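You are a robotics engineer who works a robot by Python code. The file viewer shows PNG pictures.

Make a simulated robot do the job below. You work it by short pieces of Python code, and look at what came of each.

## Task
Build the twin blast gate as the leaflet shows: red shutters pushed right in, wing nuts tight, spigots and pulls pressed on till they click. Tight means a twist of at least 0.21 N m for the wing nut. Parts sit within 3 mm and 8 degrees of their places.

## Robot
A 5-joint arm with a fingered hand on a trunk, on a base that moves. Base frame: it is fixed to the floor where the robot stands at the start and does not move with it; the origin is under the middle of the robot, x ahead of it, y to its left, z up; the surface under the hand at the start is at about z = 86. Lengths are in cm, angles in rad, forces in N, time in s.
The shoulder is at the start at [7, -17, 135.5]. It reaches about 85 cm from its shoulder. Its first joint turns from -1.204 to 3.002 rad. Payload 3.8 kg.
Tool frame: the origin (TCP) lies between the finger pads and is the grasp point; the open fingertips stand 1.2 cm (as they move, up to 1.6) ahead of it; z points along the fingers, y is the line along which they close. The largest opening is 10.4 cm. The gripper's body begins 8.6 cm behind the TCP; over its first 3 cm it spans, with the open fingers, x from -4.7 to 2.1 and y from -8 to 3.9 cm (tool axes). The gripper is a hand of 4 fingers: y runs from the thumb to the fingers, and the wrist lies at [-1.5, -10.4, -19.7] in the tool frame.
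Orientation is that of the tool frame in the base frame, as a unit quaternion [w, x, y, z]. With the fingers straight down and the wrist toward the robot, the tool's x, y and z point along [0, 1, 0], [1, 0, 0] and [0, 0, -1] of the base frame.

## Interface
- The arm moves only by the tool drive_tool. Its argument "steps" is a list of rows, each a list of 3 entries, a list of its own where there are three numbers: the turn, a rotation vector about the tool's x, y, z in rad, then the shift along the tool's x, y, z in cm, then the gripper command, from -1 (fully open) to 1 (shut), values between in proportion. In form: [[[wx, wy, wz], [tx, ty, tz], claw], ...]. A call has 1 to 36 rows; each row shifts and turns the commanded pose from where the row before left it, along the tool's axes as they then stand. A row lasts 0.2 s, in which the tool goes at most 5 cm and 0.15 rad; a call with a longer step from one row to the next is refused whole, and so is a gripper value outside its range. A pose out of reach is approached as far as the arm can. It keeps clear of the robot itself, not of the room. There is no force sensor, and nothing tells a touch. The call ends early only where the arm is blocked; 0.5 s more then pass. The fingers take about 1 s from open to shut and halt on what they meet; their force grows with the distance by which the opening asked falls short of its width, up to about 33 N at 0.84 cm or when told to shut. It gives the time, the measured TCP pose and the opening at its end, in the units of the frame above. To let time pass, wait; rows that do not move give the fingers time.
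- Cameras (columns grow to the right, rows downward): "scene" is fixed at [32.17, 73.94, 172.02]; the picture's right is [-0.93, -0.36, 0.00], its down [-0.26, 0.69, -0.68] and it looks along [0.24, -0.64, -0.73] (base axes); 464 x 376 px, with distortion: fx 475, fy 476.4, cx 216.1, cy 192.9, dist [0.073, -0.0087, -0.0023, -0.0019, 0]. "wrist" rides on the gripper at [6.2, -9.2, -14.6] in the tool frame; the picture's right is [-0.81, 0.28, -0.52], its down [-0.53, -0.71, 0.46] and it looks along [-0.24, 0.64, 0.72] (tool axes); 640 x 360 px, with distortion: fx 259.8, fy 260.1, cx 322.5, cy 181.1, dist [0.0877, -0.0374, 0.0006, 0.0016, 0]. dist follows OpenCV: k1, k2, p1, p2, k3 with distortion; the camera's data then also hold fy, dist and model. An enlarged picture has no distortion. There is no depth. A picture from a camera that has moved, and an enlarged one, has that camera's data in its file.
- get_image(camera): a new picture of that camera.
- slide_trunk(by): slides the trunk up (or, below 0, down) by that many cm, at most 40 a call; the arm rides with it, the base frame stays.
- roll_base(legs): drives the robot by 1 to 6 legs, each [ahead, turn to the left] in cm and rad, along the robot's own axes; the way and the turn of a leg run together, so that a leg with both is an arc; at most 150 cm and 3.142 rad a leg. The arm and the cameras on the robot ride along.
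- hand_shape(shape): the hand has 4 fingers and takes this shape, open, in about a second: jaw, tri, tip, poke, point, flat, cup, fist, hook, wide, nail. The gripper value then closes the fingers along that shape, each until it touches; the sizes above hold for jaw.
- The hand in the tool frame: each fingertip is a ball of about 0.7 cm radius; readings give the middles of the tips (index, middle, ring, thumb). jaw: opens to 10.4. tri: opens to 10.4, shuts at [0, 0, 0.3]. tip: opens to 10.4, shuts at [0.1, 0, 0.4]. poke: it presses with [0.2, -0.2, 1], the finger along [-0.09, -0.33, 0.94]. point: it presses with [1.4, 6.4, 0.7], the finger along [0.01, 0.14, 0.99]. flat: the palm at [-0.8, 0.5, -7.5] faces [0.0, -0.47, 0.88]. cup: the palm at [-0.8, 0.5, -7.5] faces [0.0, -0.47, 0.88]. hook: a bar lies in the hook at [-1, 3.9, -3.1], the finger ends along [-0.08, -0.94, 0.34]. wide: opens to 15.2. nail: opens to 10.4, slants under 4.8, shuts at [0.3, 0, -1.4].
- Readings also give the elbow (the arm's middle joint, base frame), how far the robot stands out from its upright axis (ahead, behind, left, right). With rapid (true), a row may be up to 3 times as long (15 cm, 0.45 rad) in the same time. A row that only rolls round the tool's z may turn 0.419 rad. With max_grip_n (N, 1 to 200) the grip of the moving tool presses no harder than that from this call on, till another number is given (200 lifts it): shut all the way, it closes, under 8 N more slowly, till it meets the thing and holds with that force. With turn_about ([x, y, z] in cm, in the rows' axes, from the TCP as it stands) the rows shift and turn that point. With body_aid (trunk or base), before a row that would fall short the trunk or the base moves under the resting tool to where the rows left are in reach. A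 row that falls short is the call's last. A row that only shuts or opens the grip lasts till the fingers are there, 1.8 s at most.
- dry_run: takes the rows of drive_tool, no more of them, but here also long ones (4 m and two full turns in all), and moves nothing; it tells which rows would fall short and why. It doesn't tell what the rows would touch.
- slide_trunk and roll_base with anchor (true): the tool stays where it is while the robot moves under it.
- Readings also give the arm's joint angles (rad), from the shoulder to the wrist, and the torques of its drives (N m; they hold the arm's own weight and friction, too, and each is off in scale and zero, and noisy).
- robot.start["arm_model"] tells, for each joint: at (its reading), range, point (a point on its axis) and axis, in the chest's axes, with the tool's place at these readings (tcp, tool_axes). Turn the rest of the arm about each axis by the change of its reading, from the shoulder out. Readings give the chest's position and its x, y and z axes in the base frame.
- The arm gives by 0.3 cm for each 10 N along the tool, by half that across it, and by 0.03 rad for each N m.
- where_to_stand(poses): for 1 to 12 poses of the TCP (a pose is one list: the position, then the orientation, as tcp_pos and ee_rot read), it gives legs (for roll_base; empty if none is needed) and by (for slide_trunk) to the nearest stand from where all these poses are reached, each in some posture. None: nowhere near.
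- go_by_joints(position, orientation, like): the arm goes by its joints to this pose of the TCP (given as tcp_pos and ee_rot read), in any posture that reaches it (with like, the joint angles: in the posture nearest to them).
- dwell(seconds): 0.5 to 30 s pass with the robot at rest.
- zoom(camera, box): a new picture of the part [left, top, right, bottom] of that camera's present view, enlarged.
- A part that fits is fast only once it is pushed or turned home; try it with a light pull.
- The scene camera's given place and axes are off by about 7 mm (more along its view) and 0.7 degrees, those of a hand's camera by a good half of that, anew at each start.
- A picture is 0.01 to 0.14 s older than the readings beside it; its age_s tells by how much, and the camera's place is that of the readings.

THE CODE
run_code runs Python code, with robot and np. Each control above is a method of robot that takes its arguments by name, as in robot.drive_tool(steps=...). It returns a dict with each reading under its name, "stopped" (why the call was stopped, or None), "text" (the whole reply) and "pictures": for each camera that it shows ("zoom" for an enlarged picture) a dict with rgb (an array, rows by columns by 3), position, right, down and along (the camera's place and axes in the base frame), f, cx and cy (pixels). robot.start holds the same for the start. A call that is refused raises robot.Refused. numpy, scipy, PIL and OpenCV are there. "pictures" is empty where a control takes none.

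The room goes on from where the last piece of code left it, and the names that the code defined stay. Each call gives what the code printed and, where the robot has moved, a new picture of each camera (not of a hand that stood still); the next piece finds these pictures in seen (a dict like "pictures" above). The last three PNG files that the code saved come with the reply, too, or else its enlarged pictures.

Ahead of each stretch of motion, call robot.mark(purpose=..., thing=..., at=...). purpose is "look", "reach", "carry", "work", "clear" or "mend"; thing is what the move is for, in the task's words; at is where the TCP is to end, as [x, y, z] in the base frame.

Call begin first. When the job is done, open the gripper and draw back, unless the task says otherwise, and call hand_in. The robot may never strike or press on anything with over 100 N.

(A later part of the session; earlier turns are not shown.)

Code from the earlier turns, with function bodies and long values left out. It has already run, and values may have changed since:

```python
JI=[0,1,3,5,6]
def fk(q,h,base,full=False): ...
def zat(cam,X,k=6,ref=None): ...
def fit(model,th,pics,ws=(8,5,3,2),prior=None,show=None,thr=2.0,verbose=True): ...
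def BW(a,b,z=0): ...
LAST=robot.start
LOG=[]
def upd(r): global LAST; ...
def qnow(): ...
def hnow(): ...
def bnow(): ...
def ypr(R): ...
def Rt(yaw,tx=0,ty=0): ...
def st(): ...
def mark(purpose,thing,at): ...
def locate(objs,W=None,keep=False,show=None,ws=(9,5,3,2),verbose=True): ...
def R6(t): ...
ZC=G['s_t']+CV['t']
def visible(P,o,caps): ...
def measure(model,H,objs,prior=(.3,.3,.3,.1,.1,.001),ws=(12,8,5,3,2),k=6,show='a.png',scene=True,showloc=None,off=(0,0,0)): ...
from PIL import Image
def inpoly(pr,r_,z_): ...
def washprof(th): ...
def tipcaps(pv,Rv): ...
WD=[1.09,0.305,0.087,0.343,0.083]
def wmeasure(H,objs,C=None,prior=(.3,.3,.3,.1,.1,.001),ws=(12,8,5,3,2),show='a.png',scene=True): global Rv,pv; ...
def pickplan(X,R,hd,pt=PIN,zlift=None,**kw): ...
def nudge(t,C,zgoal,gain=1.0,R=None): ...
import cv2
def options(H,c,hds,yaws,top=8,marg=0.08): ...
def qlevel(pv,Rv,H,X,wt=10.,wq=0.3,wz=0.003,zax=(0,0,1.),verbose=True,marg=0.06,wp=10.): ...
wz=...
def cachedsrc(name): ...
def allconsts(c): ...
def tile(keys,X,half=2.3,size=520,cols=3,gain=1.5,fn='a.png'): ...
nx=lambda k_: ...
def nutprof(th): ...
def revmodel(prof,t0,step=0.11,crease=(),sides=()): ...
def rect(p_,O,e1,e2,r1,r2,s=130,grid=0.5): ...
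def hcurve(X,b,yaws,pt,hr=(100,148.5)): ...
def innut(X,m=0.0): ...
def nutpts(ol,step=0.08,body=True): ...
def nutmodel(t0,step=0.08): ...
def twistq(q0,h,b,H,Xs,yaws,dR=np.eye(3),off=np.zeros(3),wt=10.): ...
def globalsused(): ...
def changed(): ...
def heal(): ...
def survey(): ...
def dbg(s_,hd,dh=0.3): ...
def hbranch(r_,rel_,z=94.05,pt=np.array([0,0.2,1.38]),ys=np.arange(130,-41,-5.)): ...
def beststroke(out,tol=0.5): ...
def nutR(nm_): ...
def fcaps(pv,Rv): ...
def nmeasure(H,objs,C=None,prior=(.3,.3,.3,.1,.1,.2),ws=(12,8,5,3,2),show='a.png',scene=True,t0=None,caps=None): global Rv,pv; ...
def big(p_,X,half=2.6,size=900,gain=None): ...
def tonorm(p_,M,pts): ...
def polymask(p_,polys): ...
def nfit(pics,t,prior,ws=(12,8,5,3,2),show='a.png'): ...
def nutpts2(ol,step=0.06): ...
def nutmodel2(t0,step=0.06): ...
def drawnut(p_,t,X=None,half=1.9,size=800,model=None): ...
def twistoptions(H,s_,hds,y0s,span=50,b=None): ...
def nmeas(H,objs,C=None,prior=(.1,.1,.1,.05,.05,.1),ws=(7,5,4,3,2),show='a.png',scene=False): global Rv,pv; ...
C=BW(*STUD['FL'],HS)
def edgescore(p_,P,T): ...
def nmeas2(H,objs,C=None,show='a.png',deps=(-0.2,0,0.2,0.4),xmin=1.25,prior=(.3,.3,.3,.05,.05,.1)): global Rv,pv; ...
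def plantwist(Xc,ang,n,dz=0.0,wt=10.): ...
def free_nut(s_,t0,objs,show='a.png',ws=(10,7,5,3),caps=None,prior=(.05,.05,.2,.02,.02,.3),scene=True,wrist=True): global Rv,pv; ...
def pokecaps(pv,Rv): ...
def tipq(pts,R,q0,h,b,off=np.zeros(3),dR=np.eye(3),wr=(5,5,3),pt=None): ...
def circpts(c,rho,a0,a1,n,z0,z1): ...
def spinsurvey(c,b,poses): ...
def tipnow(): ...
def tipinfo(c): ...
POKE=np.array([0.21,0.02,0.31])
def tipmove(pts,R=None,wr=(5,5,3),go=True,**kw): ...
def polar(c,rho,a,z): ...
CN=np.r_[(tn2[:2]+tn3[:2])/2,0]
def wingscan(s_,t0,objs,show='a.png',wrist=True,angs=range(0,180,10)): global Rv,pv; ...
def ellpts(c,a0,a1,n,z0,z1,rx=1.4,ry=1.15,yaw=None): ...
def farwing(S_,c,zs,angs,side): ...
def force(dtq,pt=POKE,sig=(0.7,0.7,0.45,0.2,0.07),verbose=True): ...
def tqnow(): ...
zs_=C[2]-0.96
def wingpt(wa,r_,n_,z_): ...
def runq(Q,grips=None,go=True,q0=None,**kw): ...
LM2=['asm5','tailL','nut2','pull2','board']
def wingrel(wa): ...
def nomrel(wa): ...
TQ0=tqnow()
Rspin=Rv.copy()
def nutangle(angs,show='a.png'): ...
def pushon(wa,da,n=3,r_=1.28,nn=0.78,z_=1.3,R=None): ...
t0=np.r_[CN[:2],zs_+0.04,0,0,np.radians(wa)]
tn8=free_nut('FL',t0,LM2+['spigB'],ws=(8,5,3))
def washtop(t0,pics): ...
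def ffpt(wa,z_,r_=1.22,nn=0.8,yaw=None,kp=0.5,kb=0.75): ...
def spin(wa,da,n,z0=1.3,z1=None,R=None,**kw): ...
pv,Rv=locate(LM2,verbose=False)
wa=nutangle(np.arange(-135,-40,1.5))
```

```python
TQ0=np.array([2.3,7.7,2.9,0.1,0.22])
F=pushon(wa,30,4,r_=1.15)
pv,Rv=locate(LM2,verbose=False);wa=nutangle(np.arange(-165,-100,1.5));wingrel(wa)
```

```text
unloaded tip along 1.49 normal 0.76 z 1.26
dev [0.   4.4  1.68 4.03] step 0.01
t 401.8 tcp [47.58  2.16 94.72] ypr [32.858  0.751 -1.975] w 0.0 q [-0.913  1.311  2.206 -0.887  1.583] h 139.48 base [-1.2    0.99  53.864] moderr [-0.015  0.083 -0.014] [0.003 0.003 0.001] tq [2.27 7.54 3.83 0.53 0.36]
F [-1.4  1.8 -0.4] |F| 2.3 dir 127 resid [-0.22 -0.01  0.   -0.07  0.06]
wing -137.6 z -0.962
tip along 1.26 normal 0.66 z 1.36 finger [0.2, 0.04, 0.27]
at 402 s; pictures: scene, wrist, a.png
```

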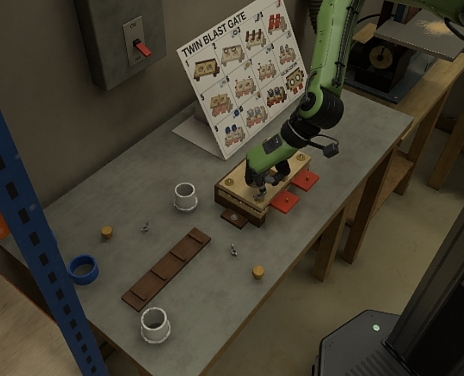

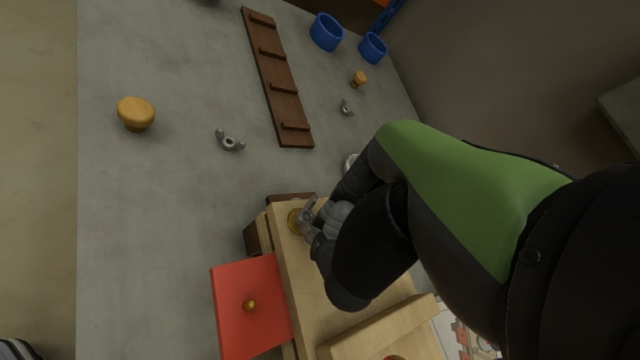

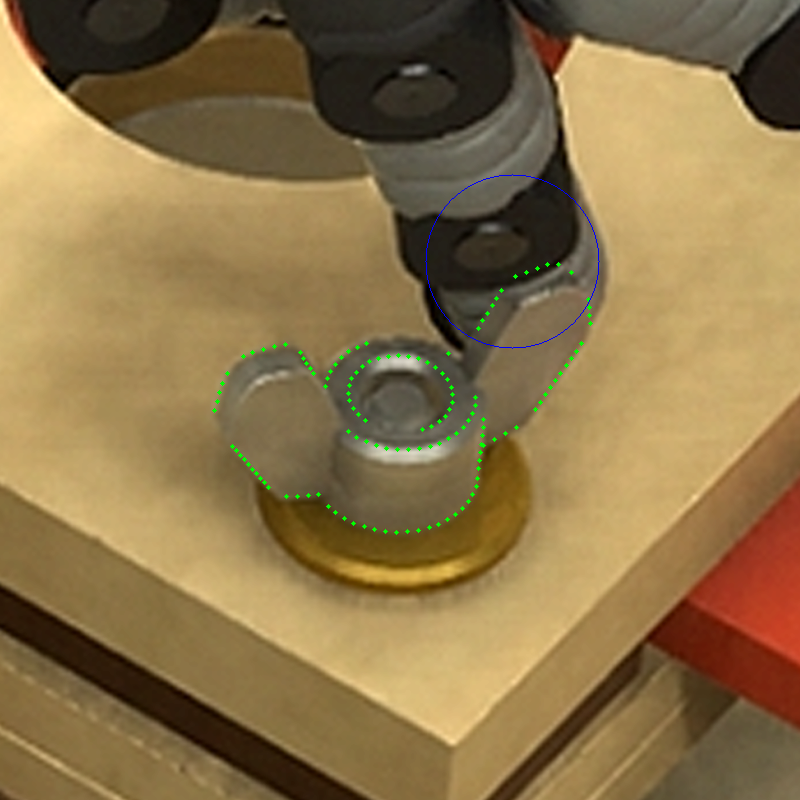

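```python
for n in ['pushon','nutangle','wingrel','wingpt','tipmove','force','tqnow','tipq','circpts','nomrel']:
    try:
        print(cachedsrc(n))
    except Exception as e:
        print(n,'ERR',e)
print(C,CN,zs_,wa,LM2)
```

```text
[(320, 'def pushon(wa,da,n=3,r_=1.28,nn=0.78,z_=1.3,R=None):\n    o_=nomrel(wa);pts=[wingpt(wa-da*s,*(o_+(np.array([r_,nn,z_])-o_)*min(1,2*s))) for s in np.linspace(0,1,n+1)[1:]]\n    tipmove(pts,R=Rspin if R is None else R);st();return force(tqnow()-TQ0)')]
[(319, "def nutangle(angs,show='a.png'):\n    S_=zat('scene',np.r_[CN[:2],zs_+0.9],6);o_=campose(S_)[0];cp=pokecaps(pv,Rv);sc=[]\n    for a in angs:\n        t=np.r_[CN[:2],zs_+0.01,0,0,np.radians(a)];P,T=nutpts(R6(t).T@(o_-t[:3]),0.05,body=False);P=P@R6(t).T+t[:3];T=T@R6(t).T;k_=visible(P,o_,cp);sc.append(edgescore(S_,P[k_],T[k_]) if k_.sum()>10 else 0)\n    t=np.r_[CN[:2],zs_+0.01,0,0,np.radians(list(angs)[int(np.argmax(sc))])]\n    t=fit(masked(nutmodel(t,0.05),t,cp),t,[S_],ws=(3,2),prior=[.002,.002,.05,.0005,.0005,.1],verbose=False)\n    im=drawnut(S_,t,half=3.2,model=nutmodel);_,M_=big(S_,t[:3]+[0,0,0.9],3.2,800);c_=pv+Rv@np.array(LAST['fingertips'])[0];uv=proj(S_,c_)[0]@M_[:,:2].T+M_[:,2];cv2.circle(im,(int(uv[0]),int(uv[1])),87,(0,0,255),1)\n    if show: Image.fromarray(im).save(show)\n    print('wing %.1f z %.3f'%(np.degrees(t[5]),t[2]-C[2]));return np.degrees(t[5])")]
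[(317, "def wingrel(wa):\n    d=pv+Rv@np.array(LAST['fingertips'])[0]-np.r_[CN[:2],zs_];e=np.array([np.cos(np.radians(wa)),np.sin(np.radians(wa)),0]);print('tip along %.2f normal %.2f z %.2f'%(d@e,d@np.cross([0,0,1],e),d[2]),'finger',LAST['fingertips'][0])")]
[(316, 'def wingpt(wa,r_,n_,z_): \n    e=np.array([np.cos(np.radians(wa)),np.sin(np.radians(wa)),0]);return np.r_[CN[:2],zs_+z_]+r_*e+n_*np.cross([0,0,1],e)')]
[(306, "def tipmove(pts,R=None,wr=(5,5,3),go=True):\n    q0,h,b=qnow(),hnow(),bnow();p0,R0=fk(q0,h,b);Q,dev=tipq(pts,Rv if R is None else R,q0,h,b,off=pv-p0,dR=Rv@R0.T,wr=wr)\n    print('dev',np.abs(dev).max(0).round(2),'step %.2f'%np.abs(np.diff(np.vstack([q0,Q]),axis=0)).max())\n    if go: runq(Q)\n    return Q"), (310, "def tipmove(pts,R=None,wr=(5,5,3),go=True,**kw):\n    q0,h,b=qnow(),hnow(),bnow();p0,R0=fk(q0,h,b);Q,dev=tipq(pts,Rv if R is None else R,q0,h,b,off=pv-p0,dR=Rv@R0.T,wr=wr)\n    print('dev',np.abs(dev).max(0).round(2),'step %.2f'%np.abs(np.diff(np.vstack([q0,Q]),axis=0)).max())\n    if go: runq(Q,**kw)\n    return Q")]
[(315, 'def force(dtq,pt=POKE,sig=(0.7,0.7,0.45,0.2,0.07),verbose=True):\n    """force (N) that the hand puts on the world at tool point pt, from the change in drive torques"""\n    p,R,pts,axs=fk(qnow(),hnow(),bnow(),True);X=p+R@pt;J=np.cross(axs,X-pts)/100;Wt_=1/np.array(sig)\n    F=np.linalg.lstsq(J*Wt_[:,None],dtq*Wt_,rcond=None)[0]\n    if verbose: print(\'F\',F.round(1),\'|F| %.1f dir %.0f\'%(np.linalg.norm(F),np.degrees(np.arctan2(F[1],F[0]))),\'resid\',(dtq-J@F).round(2))\n    return F')]
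[(315, "def tqnow(): return np.array(LAST['joint_torques'])[JI] if 'joint_torques' in LAST else None"), (316, "def tqnow(): return np.array(LAST['joint torques'])[JI]")]
[(305, 'def tipq(pts,R,q0,h,b,off=np.zeros(3),dR=np.eye(3),wr=(5,5,3),pt=None):\n    pt=POKE if pt is None else pt;Q=[];q=np.array(q0);dev=[]\n    for X in pts:\n        def res(x):\n            p,Rq=fk(x,h,b);Rq=dR@Rq;return np.r_[10*(p+off+Rq@pt-X),np.array(wr)*rotvec(R@Rq.T),0.02*(x-q)]\n        q=least_squares(res,np.clip(q,RG[:,0]+0.041,RG[:,1]-0.041),bounds=(RG[:,0]+0.04,RG[:,1]-0.04)).x;Q.append(q);r_=res(q);dev.append(np.r_[np.linalg.norm(r_[:3])/10,np.degrees(r_[3:6]/np.array(wr))])\n    return np.array(Q),np.array(dev)')]
[(305, 'def circpts(c,rho,a0,a1,n,z0,z1):\n    s=np.linspace(0,1,n+1)[1:];a=np.radians(a0+(a1-a0)*s);return np.c_[c[0]+rho*np.cos(a),c[1]+rho*np.sin(a),z0+(z1-z0)*s]')]
[(318, "def nomrel(wa):\n    d=tipnow()-np.r_[CN[:2],zs_];e=np.array([np.cos(np.radians(wa)),np.sin(np.radians(wa)),0]);o_=np.array([d@e,d@np.cross([0,0,1],e),d[2]]);print('unloaded tip along %.2f normal %.2f z %.2f'%tuple(o_));return o_")]
[47.952  3.729 94.199] [47.969  3.705  0.   ] 93.23854177815748 -137.55807217287483 ['asm5', 'tailL', 'nut2', 'pull2', 'board']
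at 402 s; pictures: none, as the robot has not moved
```

```python
mark('work','wing nut',[47.6,2.2,94.7]) if 'mark' in globals() else None
print(cachedsrc('mark')[-1][1] if cachedsrc('mark') else '')
F=pushon(wa,25,4,r_=1.22)
pv,Rv=locate(LM2,verbose=False)
wa=nutangle(np.arange(-175,-130,1.5)); wingrel(wa)
```

```text
unloaded tip along 1.28 normal 0.64 z 1.32
dev [0.   4.12 1.67 3.61] step 0.01
t 403.0 tcp [47.26  2.39 94.95] ypr [32.762  0.667 -1.408] w 0.0 q [-0.908  1.295  2.213 -0.888  1.574] h 139.47 base [-1.16   1.    53.864] moderr [-0.004  0.101  0.222] [0.002 0.002 0.001] tq [3.06 7.   4.53 0.98 0.34]
F [-2.2  3.3 -0.7] |F| 4.1 dir 124 resid [ 0.3  -0.47  0.03 -0.01 -0.02]
wing -150.6 z -0.965
tip along 1.26 normal 0.66 z 1.31 finger [0.2, 0.04, 0.27]
at 403 s; pictures: scene, wrist, a.png
```

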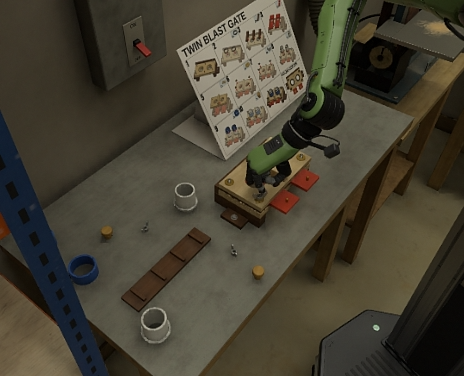

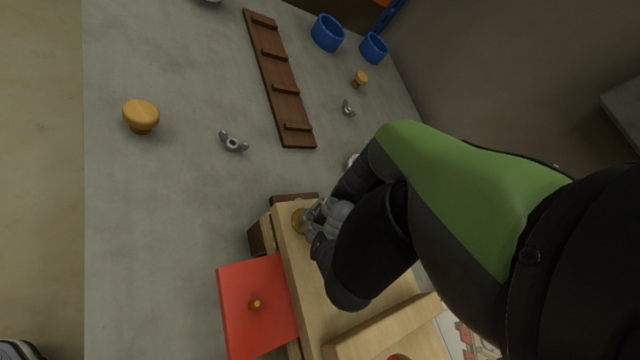

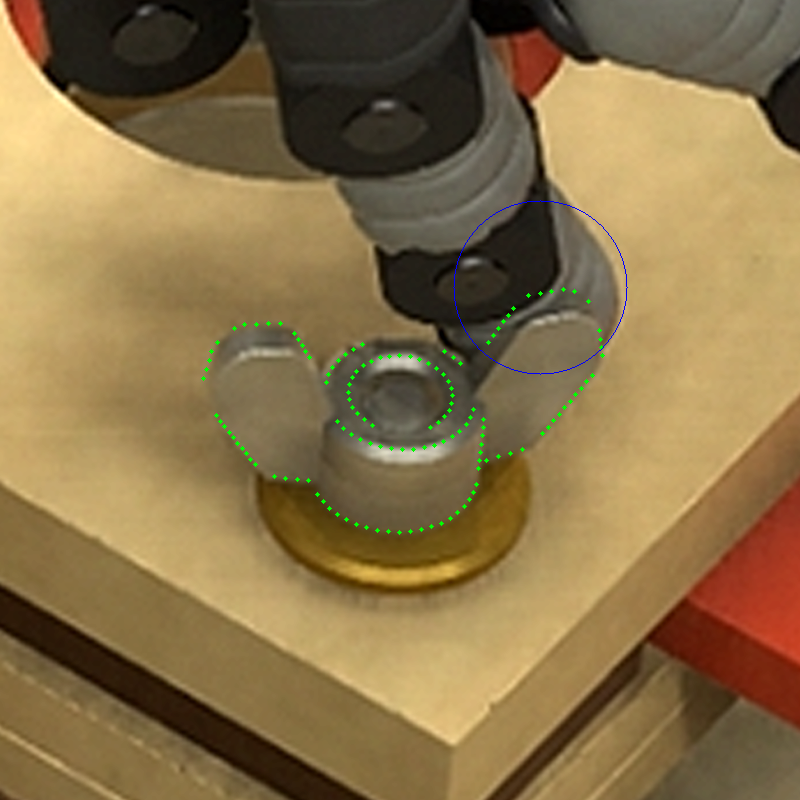

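```python
wa=nutangle(np.arange(-175,-156,1.5)); wingrel(wa); nomrel(wa)
print(cachedsrc('wingscan')[-1][1] if cachedsrc('wingscan') else '')
print(cachedsrc('runq')[-1][1] if cachedsrc('runq') else '')
print(cachedsrc('arm')[-1][1] if cachedsrc('arm') else '')
```

```text
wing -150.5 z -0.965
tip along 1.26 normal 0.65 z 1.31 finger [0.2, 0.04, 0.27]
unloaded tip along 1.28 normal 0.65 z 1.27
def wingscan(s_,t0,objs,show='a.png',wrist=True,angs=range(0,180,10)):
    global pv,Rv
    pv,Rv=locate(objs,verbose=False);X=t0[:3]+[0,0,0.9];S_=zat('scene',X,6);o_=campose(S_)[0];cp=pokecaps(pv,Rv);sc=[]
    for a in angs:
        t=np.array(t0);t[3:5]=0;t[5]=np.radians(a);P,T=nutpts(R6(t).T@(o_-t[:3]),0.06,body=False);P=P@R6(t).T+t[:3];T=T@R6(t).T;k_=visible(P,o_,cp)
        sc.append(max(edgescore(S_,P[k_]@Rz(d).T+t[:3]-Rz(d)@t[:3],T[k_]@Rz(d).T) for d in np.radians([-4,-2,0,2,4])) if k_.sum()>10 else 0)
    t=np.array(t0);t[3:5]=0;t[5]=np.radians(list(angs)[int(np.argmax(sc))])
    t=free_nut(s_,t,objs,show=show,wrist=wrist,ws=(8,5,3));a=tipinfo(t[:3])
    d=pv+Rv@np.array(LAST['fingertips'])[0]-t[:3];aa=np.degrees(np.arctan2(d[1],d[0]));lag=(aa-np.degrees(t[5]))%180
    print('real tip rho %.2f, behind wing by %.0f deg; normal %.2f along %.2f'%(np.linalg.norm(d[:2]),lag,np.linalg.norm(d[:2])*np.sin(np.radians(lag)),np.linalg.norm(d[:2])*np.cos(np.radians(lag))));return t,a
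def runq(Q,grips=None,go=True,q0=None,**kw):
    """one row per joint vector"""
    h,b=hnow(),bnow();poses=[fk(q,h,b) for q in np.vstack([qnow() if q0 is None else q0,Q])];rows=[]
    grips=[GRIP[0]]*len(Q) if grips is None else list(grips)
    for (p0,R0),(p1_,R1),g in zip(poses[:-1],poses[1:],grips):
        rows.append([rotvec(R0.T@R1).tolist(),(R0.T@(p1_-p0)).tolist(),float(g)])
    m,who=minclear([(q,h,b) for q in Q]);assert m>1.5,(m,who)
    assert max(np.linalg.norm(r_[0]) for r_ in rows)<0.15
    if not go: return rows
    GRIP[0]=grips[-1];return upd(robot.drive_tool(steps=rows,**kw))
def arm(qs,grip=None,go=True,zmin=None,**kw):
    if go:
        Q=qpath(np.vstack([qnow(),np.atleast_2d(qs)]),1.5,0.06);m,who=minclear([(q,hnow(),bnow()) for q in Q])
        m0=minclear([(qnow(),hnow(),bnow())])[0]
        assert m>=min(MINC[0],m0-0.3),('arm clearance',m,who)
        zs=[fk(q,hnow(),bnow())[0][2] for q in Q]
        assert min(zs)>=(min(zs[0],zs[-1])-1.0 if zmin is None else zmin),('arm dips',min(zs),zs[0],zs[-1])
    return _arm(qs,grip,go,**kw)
at 403 s; pictures: a.png
```

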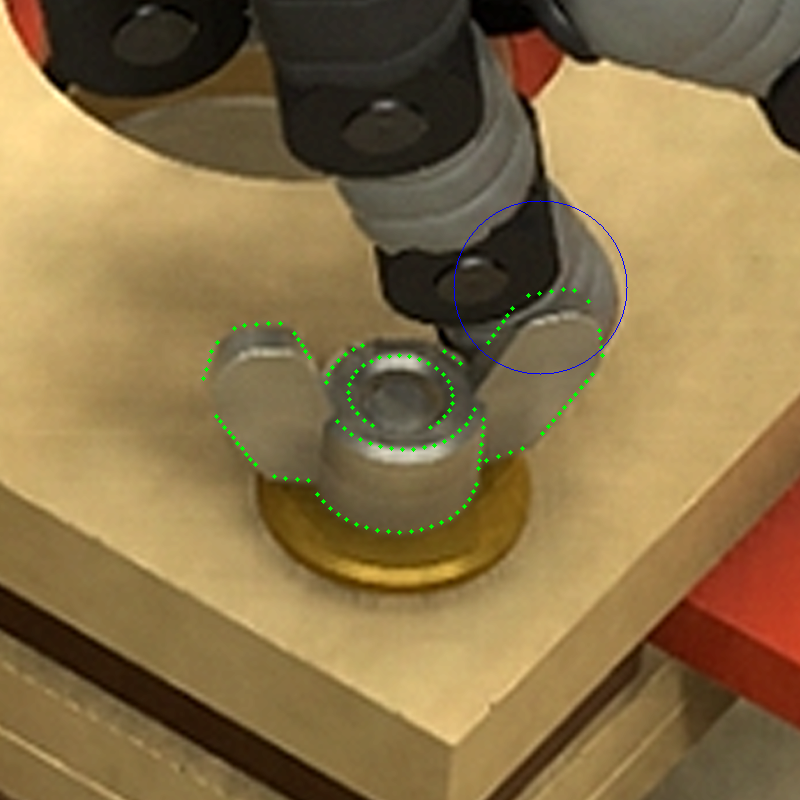

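```python
F=pushon(wa,30,4,r_=1.22)
pv,Rv=locate(LM2,verbose=False)
wa=nutangle(np.arange(-190,-148,1.5)); wingrel(wa); nomrel(wa)
```

```text
unloaded tip along 1.28 normal 0.65 z 1.27
dev [0.   3.9  1.68 3.21] step 0.01
t 404.3 tcp [46.58  2.84 94.82] ypr [33.69   0.437 -0.883] w 0.0 q [-0.895  1.264  2.222 -0.881  1.534] h 139.48 base [-1.21   1.03  53.876] moderr [-0.071  0.027  0.067] [-0.     0.001 -0.001] tq [2.48 7.12 3.59 0.33 0.25]
F [-1.3  0.5  0.5] |F| 1.5 dir 160 resid [ 0.23 -0.45  0.03 -0.03 -0.  ]
wing -184.3 z -0.969
tip along 1.66 normal 0.86 z 1.43 finger [0.32, -0.25, 0.21]
unloaded tip along 1.38 normal 0.78 z 1.33
at 404 s; pictures: scene, wrist, a.png
```

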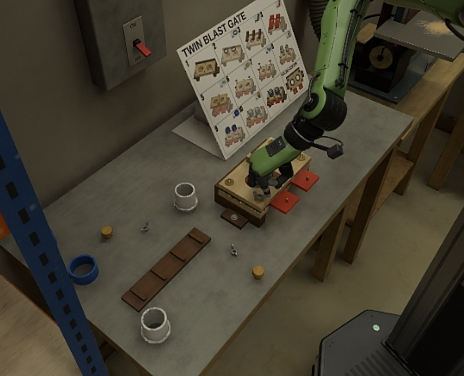

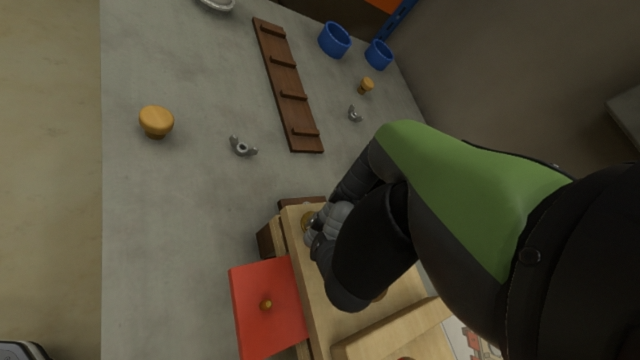

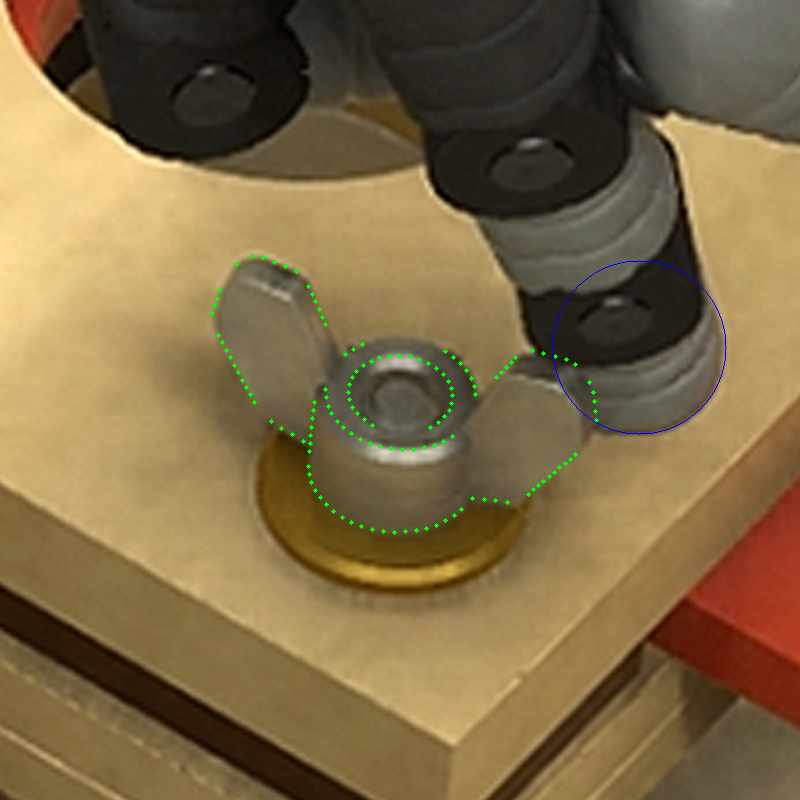

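```python
F=pushon(wa,55,5,r_=1.15,nn=0.78,z_=1.28)
pv,Rv=locate(LM2,verbose=False)
wa=nutangle(np.arange(-250,-180,1.5)); wingrel(wa); nomrel(wa)
```

```text
unloaded tip along 1.38 normal 0.78 z 1.33
dev [0.   2.87 1.54 1.94] step 0.03
t 405.8 tcp [46.65  4.12 94.85] ypr [35.483 -1.688  0.225] w 0.0 q [-0.838  1.178  2.21  -0.853  1.426] h 139.63 base [-1.22   0.99  53.856] moderr [-0.094  0.028  0.019] [0.001 0.001 0.002] tq [4.2  8.22 3.44 0.93 0.36]
F [ 2.   5.7 -2.7] |F| 6.6 dir 71 resid [-0.06  0.25 -0.02  0.05 -0.03]
wing -235.0 z -0.979
tip along 1.37 normal 1.09 z 1.40 finger [0.32, -0.25, 0.21]
unloaded tip along 1.26 normal 0.81 z 1.31
at 406 s; pictures: scene, wrist, a.png
```

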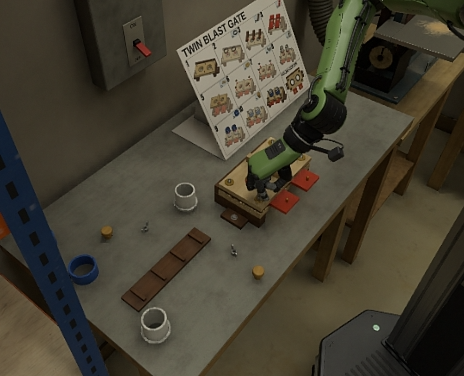

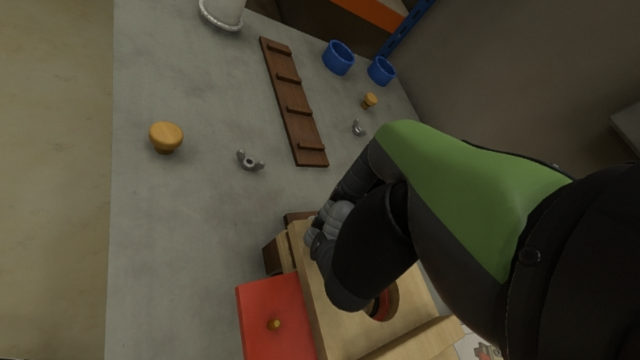

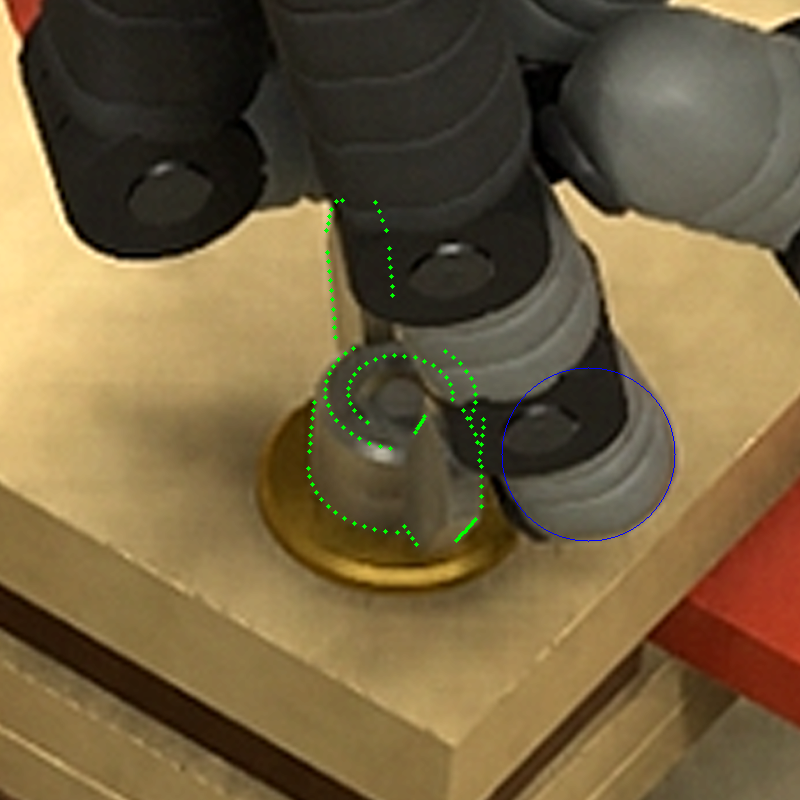

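```python
F=pushon(wa,40,4,r_=1.2,nn=0.78,z_=1.27)
pv,Rv=locate(LM2,verbose=False)
wa=nutangle(np.arange(-290,-232,1.5)); wingrel(wa); nomrel(wa)
```

```text
unloaded tip along 1.26 normal 0.81 z 1.31
dev [0.   0.76 0.54 0.34] step 0.01
t 407.1 tcp [47.08  4.81 94.75] ypr [36.592 -2.92   0.827] w 0.0 q [-0.815  1.161  2.189 -0.815  1.395] h 139.56 base [-1.57   1.04  53.872] moderr [ 0.134 -0.075 -0.004] [ 0.001  0.    -0.001] tq [ 5.01 10.25  1.4   0.24  0.35]
F [ 8.   5.7 -3.1] |F| 10.3 dir 36 resid [-0.73  1.23 -0.13  0.06  0.04]
wing -256.5 z -0.992
tip along 1.49 normal 0.90 z 1.38 finger [0.34, -0.25, 0.25]
unloaded tip along 1.48 normal 0.60 z 1.33
at 407 s; pictures: scene, wrist, a.png
```

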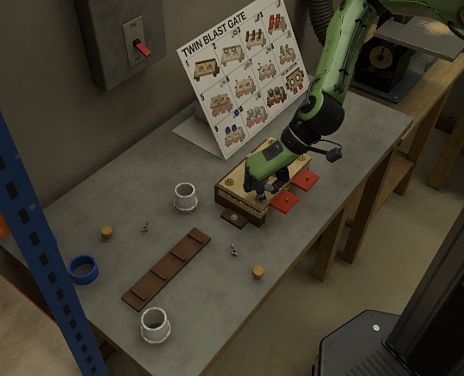

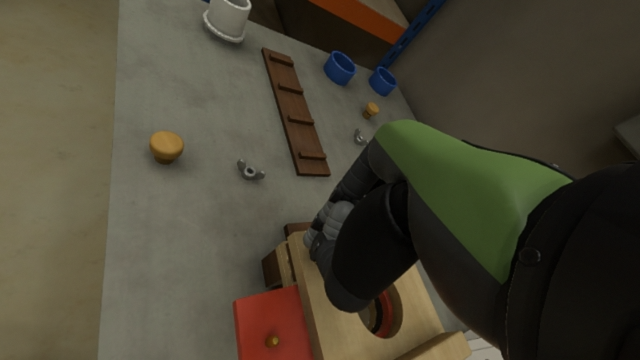

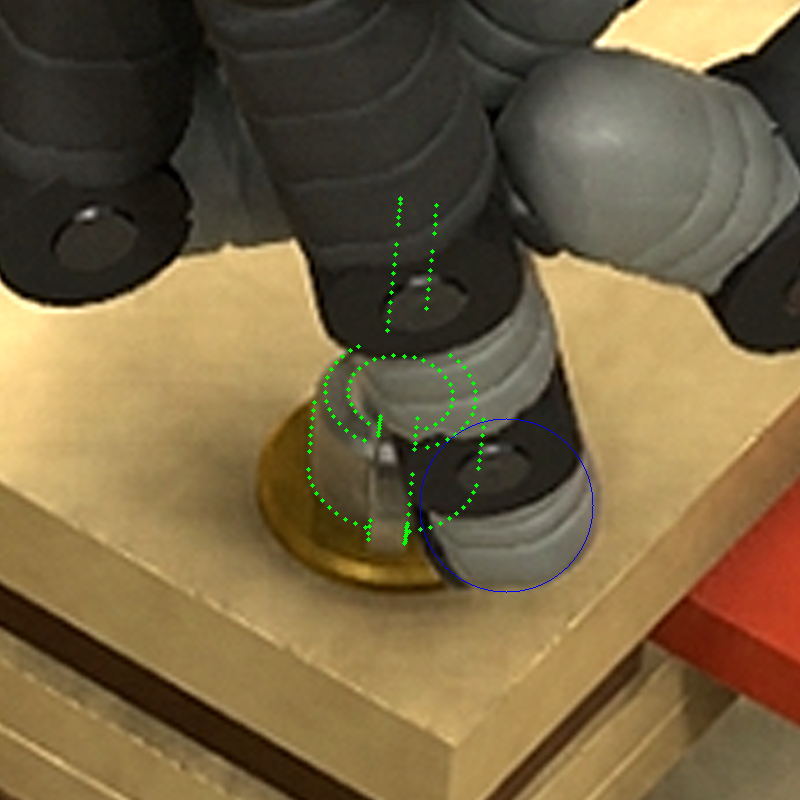

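```python
F=pushon(wa,25,3,r_=1.25,nn=0.70,z_=1.27)
pv,Rv=locate(LM2,verbose=False)
wa=nutangle(np.arange(-290,-250,1.5)); wingrel(wa); nomrel(wa)
```

```text
unloaded tip along 1.48 normal 0.60 z 1.33
dev [0.   0.37 0.29 0.13] step 0.01
t 408.4 tcp [47.43  5.34 94.93] ypr [36.071 -3.786  0.898] w 0.0 q [-0.796  1.14   2.182 -0.817  1.381] h 139.54 base [-1.58   1.01  53.884] moderr [0.141 0.169 0.179] [ 0.    -0.004 -0.   ] tq [ 4.38 10.66 -1.35 -0.91  0.16]
F [12.3  2.4 -5.3] |F| 13.6 dir 11 resid [-0.75  1.23 -0.14  0.06  0.05]
wing -282.5 z -0.979
tip along 1.32 normal 1.36 z 1.68 finger [0.32, -0.29, 0.04]
unloaded tip along 1.49 normal 1.06 z 1.43
at 408 s; pictures: scene, wrist, a.png
```

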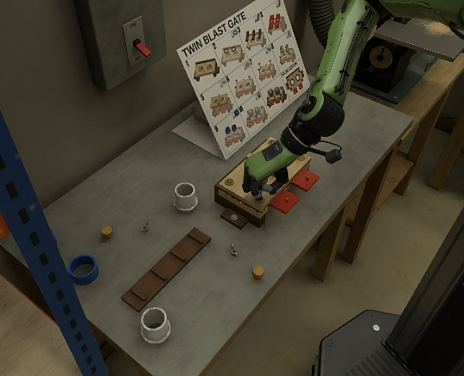

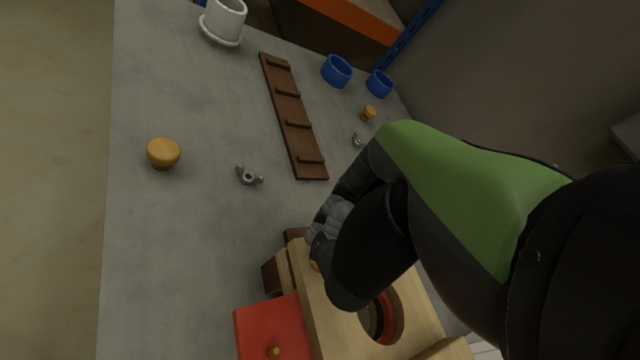

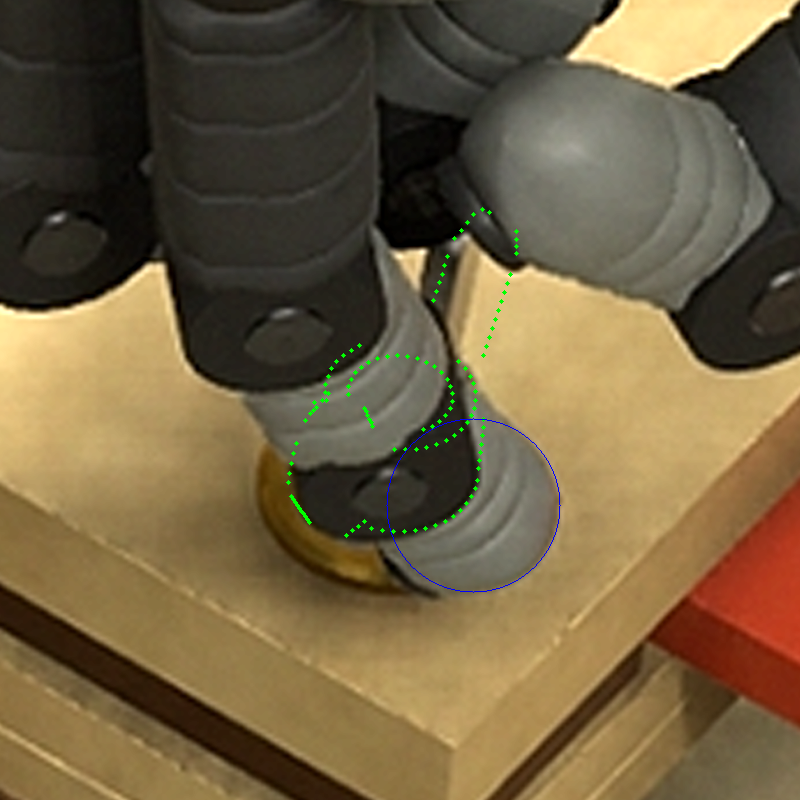

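```python
S_=zat('scene',np.r_[CN[:2],zs_+0.9],6)
ims=[]
for a in (-260,-268,-276):
    t=np.r_[CN[:2],zs_+0.01,0,0,np.radians(a)]
    ims.append(drawnut(S_,t,half=2.6,model=nutmodel))
im0,_=big(S_,np.r_[CN[:2],zs_+0.9],2.6,800)
Image.fromarray(np.hstack([cv2.resize(i,(500,500)) for i in [im0]+ims])).save('a.png')
print(cachedsrc('wz')[-1][1] if cachedsrc('wz') else wz)
print(cachedsrc('free_nut')[-1][1])
print(cachedsrc('zat')[-1][1] if cachedsrc('zat') else zat)
```

```text
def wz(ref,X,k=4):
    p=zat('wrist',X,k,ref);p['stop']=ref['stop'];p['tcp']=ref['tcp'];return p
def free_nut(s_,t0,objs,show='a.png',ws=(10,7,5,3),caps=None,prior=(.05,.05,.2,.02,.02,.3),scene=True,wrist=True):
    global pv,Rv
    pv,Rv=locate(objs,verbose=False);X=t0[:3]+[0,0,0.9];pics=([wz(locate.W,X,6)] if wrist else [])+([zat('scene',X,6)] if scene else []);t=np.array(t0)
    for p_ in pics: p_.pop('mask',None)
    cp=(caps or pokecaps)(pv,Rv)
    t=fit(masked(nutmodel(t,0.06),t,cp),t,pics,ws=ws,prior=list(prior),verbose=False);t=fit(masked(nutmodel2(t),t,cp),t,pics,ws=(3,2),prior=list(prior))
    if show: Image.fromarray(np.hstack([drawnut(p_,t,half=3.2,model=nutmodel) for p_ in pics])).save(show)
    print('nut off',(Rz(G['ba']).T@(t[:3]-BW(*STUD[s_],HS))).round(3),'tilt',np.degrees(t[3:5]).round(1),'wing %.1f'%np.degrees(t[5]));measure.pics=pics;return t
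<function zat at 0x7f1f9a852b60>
at 408 s; pictures: a.png
```

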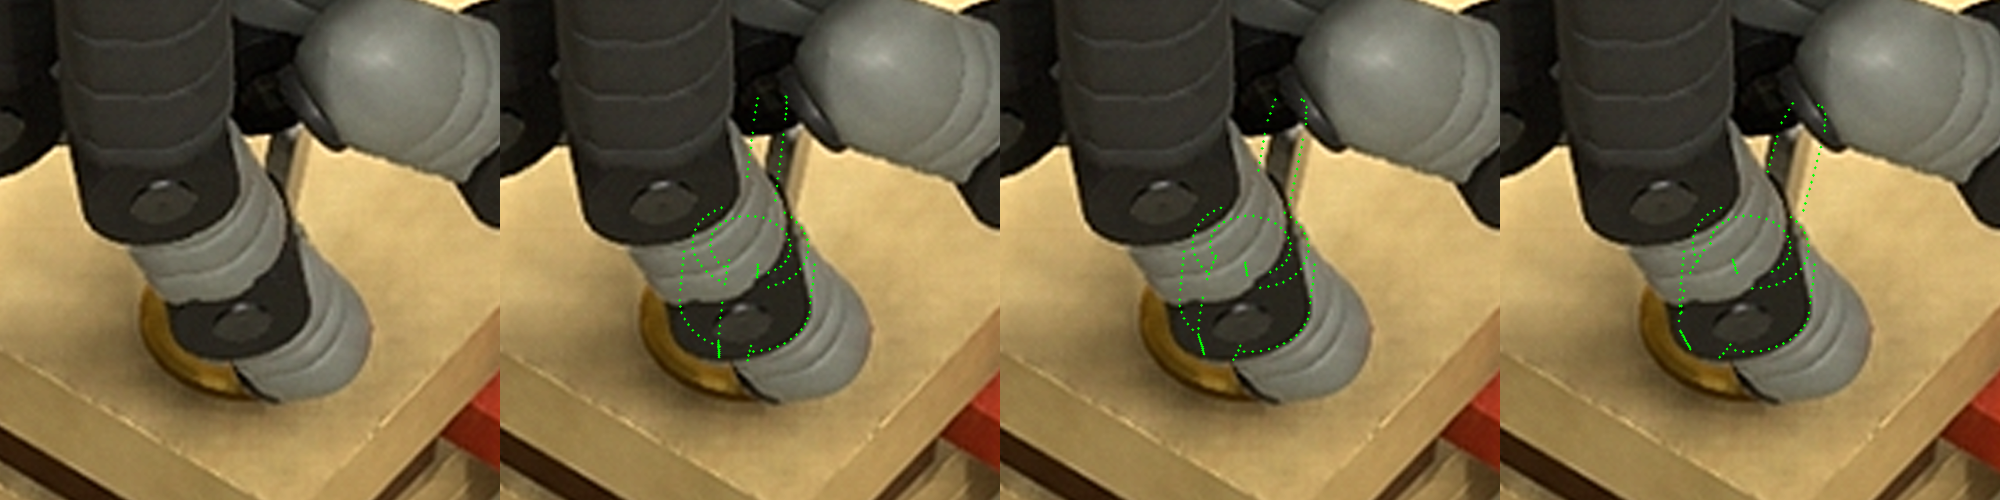

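```python
wa=-269.0
o_=nomrel(wa); wingrel(wa)
def tipq2(pts,Rs,wr=(5,5,3)):
    q0,h,b=qnow(),hnow(),bnow();p0,R0=fk(q0,h,b);Q=[];D=[];q=q0
    for X,R in zip(pts,Rs):
        q_,d_=tipq([X],R,q,h,b,off=pv-p0,dR=Rv@R0.T,wr=wr);q=q_[0];Q.append(q);D.append(d_[0])
    return np.array(Q),np.array(D)
for y_ in (55,65,72,80):
    n_=7
    pts=[wingpt(wa,1.3,0.95,1.27)]*n_
    Rs=[Rt(36+(y_-36)*s,0,0) for s in np.linspace(0,1,n_+1)[1:]]
    Q,D=tipq2(pts,Rs)
    print(y_,D[-1].round(2),Q[-1].round(2),np.abs(np.diff(np.vstack([qnow(),Q]),axis=0)).max().round(2), ypr(fk(Q[-1],hnow(),bnow())[1]))
print(ypr(Rspin), ypr(Rv))
print(cachedsrc('Rt')[-1][1] if cachedsrc('Rt') else '')
```

```text
unloaded tip along 1.70 normal 0.68 z 1.43
tip along 1.60 normal 1.01 z 1.68 finger [0.32, -0.29, 0.04]
55 [ 0.    0.26 -0.01  0.17] [-0.93  1.42  2.11 -0.53  1.41] 0.07 [54.783  0.397 -0.153]
65 [0.   2.31 0.43 1.63] [-0.97  1.51  2.08 -0.43  1.36] 0.09 [63.306  2.07  -1.38 ]
72 [0.   3.64 1.2  2.63] [-0.99  1.57  2.06 -0.37  1.32] 0.11 [69.263  3.213 -2.3  ]
80 [0.01 4.92 2.45 3.71] [-1.01  1.63  2.04 -0.31  1.26] 0.13 [76.114  4.484 -3.358]
[36.135 -3.012  0.809] [36.115 -3.773  1.067]
at 408 s; pictures: none, as the robot has not moved
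```

```python
mark('work','wing nut',[48.7,4.9,94.7])
ss_=np.linspace(0,1,9)[1:]
al=[1.55,1.42,1.33,1.28,1.25,1.25,1.25,1.25];nm=[1.05,1.2,1.2,1.15,1.1,1.0,0.9,0.8];zz=[1.36,1.3,1.27,1.27,1.27,1.27,1.27,1.27]
pts=[wingpt(wa,a_,n_,z_) for a_,n_,z_ in zip(al,nm,zz)]
Rs=[Rt(36+(72-36)*min(1,s*8/7),0,0) for s in ss_]
Q,D=tipq2(pts,Rs);print(D.round(2)[-1])
runq(Q);st()
pv,Rv=locate(LM2,verbose=False)
wa=nutangle(np.arange(-285,-255,1.5)); wingrel(wa); nomrel(wa);print(tqnow())
```

```text
[0.   3.81 1.34 2.88]
t 410.5 tcp [47.24  4.68 94.73] ypr [69.064  3.673 -2.194] w 0.0 q [-0.998  1.574  2.054 -0.368  1.33 ] h 139.75 base [-1.62   1.07  53.872] moderr [ 0.14  -0.016  0.069] [-0.    -0.001  0.001] tq [ 7.28  8.83 -2.94 -1.97  0.  ]
wing -258.4 z -0.986
tip along 1.23 normal 0.64 z 1.25 finger [0.22, 0.05, 0.24]
unloaded tip along 1.20 normal 0.65 z 1.19
[ 7.28  8.83 -2.94 -1.97  0.  ]
at 410 s; pictures: scene, wrist, a.png
```

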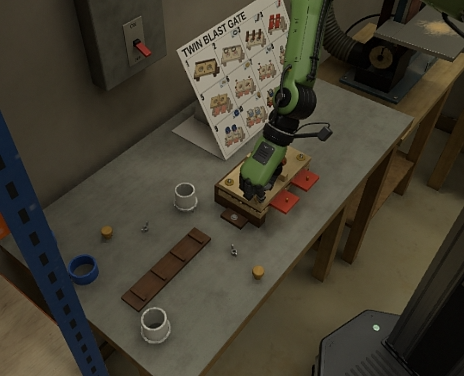

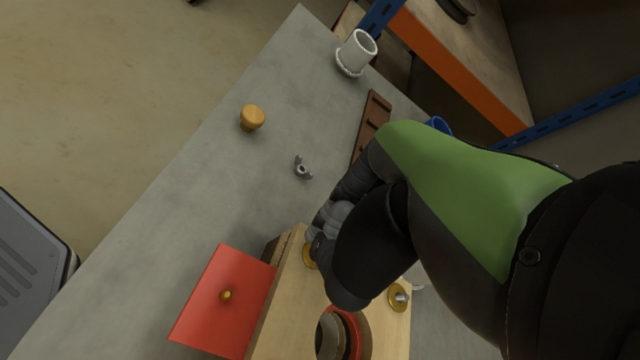

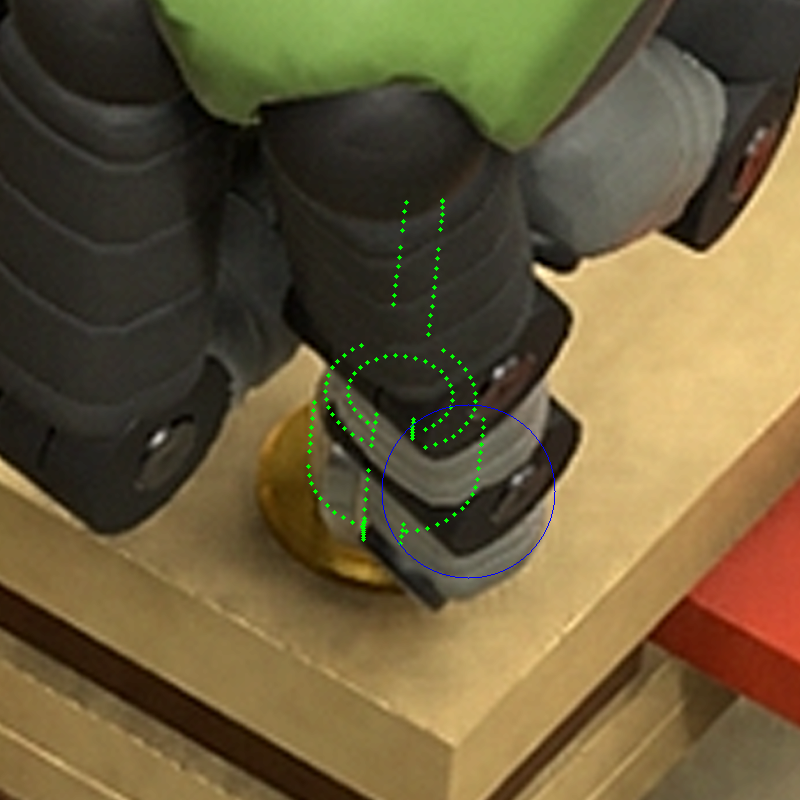

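```python
W_=wz(locate.W,np.r_[CN[:2],zs_+0.9],6)
ims=[big(W_,np.r_[CN[:2],zs_+0.9],2.6,800)[0]]
for a in (-262,-272,-282):
    t=np.r_[CN[:2],zs_+0.01,0,0,np.radians(a)]
    ims.append(drawnut(W_,t,half=2.6,model=nutmodel))
Image.fromarray(np.hstack([cv2.resize(i,(500,500)) for i in ims])).save('a.png')
print(cachedsrc('upd')[-1][1] if cachedsrc('upd') else '')
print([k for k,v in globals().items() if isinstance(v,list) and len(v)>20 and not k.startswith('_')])
print(TQ0)
```

```text
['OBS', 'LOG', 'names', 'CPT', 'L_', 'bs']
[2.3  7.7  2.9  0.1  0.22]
at 410 s; pictures: a.png
```

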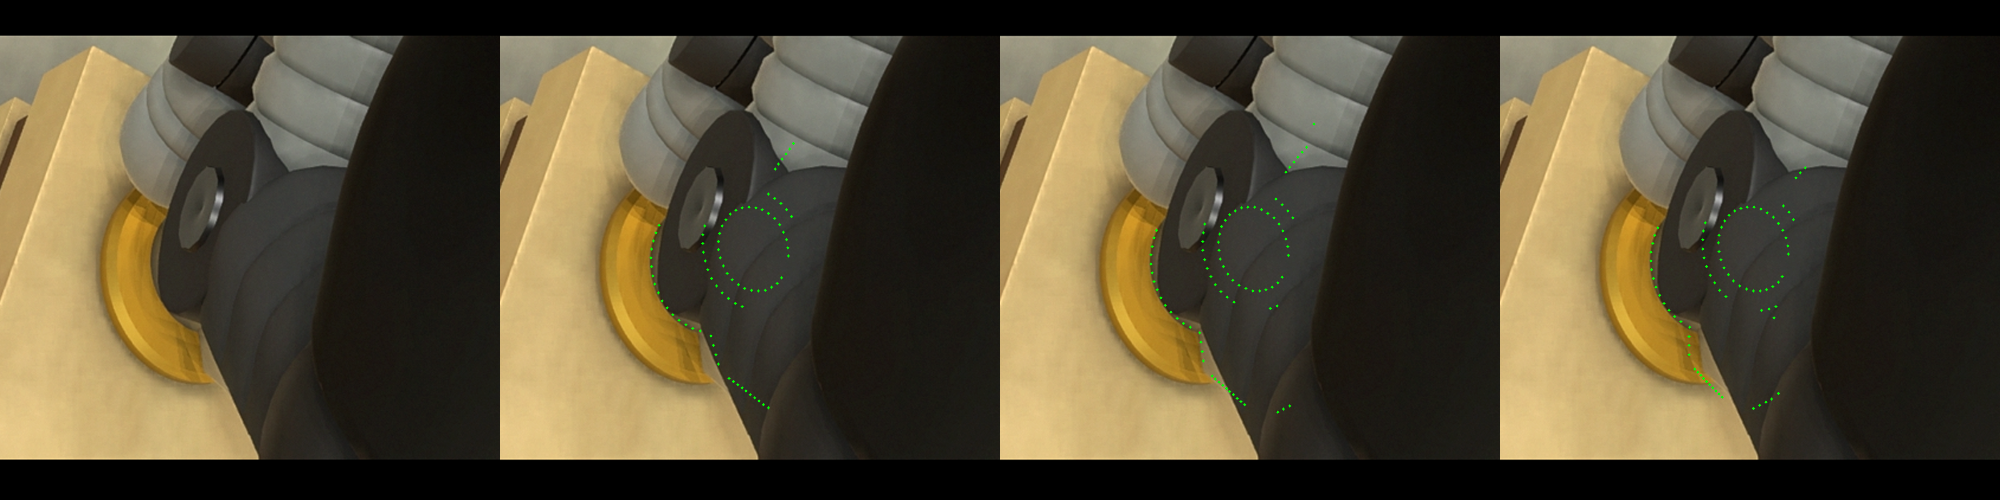

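```python
print(len(LOG), type(LOG[0]), LOG[-1] if not isinstance(LOG[-1],dict) else {k:v for k,v in LOG[-1].items() if k not in('pictures','text')})
print(JI)
import inspect
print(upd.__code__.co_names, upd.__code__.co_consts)
```

```text
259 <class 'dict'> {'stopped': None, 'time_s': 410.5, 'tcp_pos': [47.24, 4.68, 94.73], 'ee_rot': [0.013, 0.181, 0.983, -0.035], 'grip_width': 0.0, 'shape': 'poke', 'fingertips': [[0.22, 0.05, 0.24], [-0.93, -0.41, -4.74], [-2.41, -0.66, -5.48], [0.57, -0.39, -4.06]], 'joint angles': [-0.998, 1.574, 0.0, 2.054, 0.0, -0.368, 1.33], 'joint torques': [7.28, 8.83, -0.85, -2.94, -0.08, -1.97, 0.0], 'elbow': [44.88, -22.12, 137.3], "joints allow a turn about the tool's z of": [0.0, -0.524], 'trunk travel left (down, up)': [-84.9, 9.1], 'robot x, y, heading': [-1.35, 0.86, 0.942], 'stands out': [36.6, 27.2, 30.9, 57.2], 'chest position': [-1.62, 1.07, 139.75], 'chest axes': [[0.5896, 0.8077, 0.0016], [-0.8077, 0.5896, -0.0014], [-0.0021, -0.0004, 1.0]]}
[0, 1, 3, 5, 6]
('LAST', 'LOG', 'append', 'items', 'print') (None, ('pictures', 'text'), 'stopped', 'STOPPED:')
at 410 s; pictures: none, as the robot has not moved
```

```python
from scipy.spatial.transform import Rotation as Rot_
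def linkfeat(q):
    p,R,pts,axs=fk(q,140.,np.array([0,0,0.]),True);g_=np.array([0,0,-1.]);fe=[]
    # vectors fixed in link i: next point offset, own axis, next axis, cross
    V=[]
    for i in range(5):
        if i<4:
            a1=axs[i];a2=axs[i+1];V.append([a1,a2,np.cross(a1,a2),(pts[i+1]-pts[i])/30])
        else: V.append([R[:,0],R[:,1],R[:,2]])
    for j in range(5):
        f=[1.]
        for i in range(j,5):
            for v in V[i]: f.append(axs[j]@np.cross(v,g_))
        fe.append(np.array(f))
    return fe
LQ=np.array([np.array(l['joint angles'])[JI] for l in LOG if 'joint torques' in l]);LT=np.array([np.array(l['joint torques'])[JI] for l in LOG if 'joint torques' in l])
LTm=np.array([l['time_s'] for l in LOG if 'joint torques' in l])
FE=[linkfeat(q) for q in LQ]
dq_=np.diff(np.vstack([LQ[0],LQ]),axis=0);SG=np.zeros_like(dq_)
for i in range(len(LQ)):
    SG[i]=np.where(np.abs(dq_[i])>0.004,np.sign(dq_[i]),SG[i-1] if i else 0)
GM=[]
for j in range(5):
    A_=np.array([np.r_[f[j],SG[i,j]] for i,f in enumerate(FE)]);y_=LT[:,j];w_=np.ones(len(y_));w_[LTm>375]=0.3
    for it in range(20):
        x_=np.linalg.solve((A_*w_[:,None]).T@A_+0.02*np.eye(A_.shape[1]),(A_*w_[:,None]).T@y_);r_=y_-A_@x_;s_=1.48*np.median(np.abs(r_));w_=1/(1+(r_/(2*s_))**2);w_[LTm>375]*=0.3
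    GM.append(x_);print(j,'sigma %.2f'%s_,'fric %.2f'%x_[-1],'last resid',r_[-8:].round(2))
def gravtq(q=None):
    fe=linkfeat(qnow() if q is None else q);return np.array([fe[j]@GM[j][:-1] for j in range(5)])
print(gravtq().round(2),tqnow())
F=force(tqnow()-gravtq())
```

```text
0 sigma 0.54 fric -0.06 last resid [0.42 0.59 1.49 1.07 3.01 3.72 3.08 3.18]
1 sigma 0.59 fric -0.04 last resid [-0.29 -0.11 -0.64 -0.53  0.29  2.13  2.43  1.78]
2 sigma 0.31 fric -0.01 last resid [ 1.19  1.17  1.8   0.73  0.3  -1.76 -4.56 -4.57]
3 sigma 0.11 fric 0.00 last resid [ 0.32  0.51  0.95  0.27  0.79  0.07 -1.1  -2.12]
4 sigma 0.06 fric -0.00 last resid [ 0.01  0.12  0.1   0.01  0.11  0.1  -0.09 -0.23]
[4.04 7.09 1.62 0.15 0.23] [ 7.28  8.83 -2.94 -1.97  0.  ]
F [11.   0.4  1.2] |F| 11.1 dir 2 resid [-0.16  0.12  0.02 -0.12  0.08]
at 410 s; pictures: none, as the robot has not moved
```

```python
def fnow(pt=POKE,verbose=True): return force(tqnow()-gravtq(),pt,sig=(0.55,0.6,0.31,0.11,0.06),verbose=verbose)
def nuttorque():
    F=fnow();d=pv+Rv@np.array(LAST['fingertips'])[0]-np.r_[CN[:2],zs_];T=-np.cross(d,F)[2]/100;print('tip rho %.2f ang %.0f z %.2f  twist %.3f Nm'%(np.hypot(*d[:2]),np.degrees(np.arctan2(d[1],d[0])),d[2],T));return T
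nuttorque()
wa=-273.0
Rtight=Rt(69,0,0)
def pushon(wa,da,n=3,r_=1.28,nn=0.78,z_=1.3,R=None):
    o_=nomrel(wa);pts=[wingpt(wa-da*s,*(o_+(np.array([r_,nn,z_])-o_)*min(1,2*s))) for s in np.linspace(0,1,n+1)[1:]]
    tipmove(pts,R=Rspin if R is None else R);st();return fnow()
Rtight=Rv.copy()
F=pushon(wa,20,3,r_=1.2,nn=0.72,z_=1.25,R=Rtight)
pv,Rv=locate(LM2,verbose=False);nuttorque()
def wingview(angs):
    W_=wz(locate.W,np.r_[CN[:2],zs_+0.9],6);S_=zat('scene',np.r_[CN[:2],zs_+0.9],6);rows=[]
    for P_ in (W_,S_):
        ims=[big(P_,np.r_[CN[:2],zs_+0.9],2.6,800)[0]]
        for a in angs: ims.append(drawnut(P_,np.r_[CN[:2],zs_+0.01,0,0,np.radians(a)],half=2.6,model=nutmodel))
        rows.append(np.hstack([cv2.resize(i,(450,450)) for i in ims]))
    Image.fromarray(np.vstack(rows)).save('a.png')
wingview((-275,-285,-295))
```

```text
F [10.9 -0.7  3. ] |F| 11.3 dir -4 resid [-0.14  0.08  0.02 -0.06  0.09]
tip rho 1.39 ang 129 z 1.25  twist 0.111 Nm
unloaded tip along 0.99 normal 0.93 z 1.19
dev [0.   1.51 0.23 0.75] step 0.03
t 411.6 tcp [47.73  4.94 94.7 ] ypr [70.053  2.098 -1.3  ] w 0.0 q [-0.981  1.548  2.023 -0.309  1.304] h 139.72 base [-1.58   1.02  53.872] moderr [0.163 0.065 0.14 ] [ 0.    -0.003  0.002] tq [10.06  9.81 -5.17 -2.7  -0.25]
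F [17.5  3.2  0.5] |F| 17.8 dir 10 resid [ 0.15 -0.29  0.03  0.02 -0.04]
F [17.5  3.2  0.5] |F| 17.8 dir 10 resid [ 0.15 -0.29  0.03  0.02 -0.04]
tip rho 1.28 ang 120 z 1.36  twist 0.215 Nm
at 412 s; pictures: scene, wrist, a.png
```

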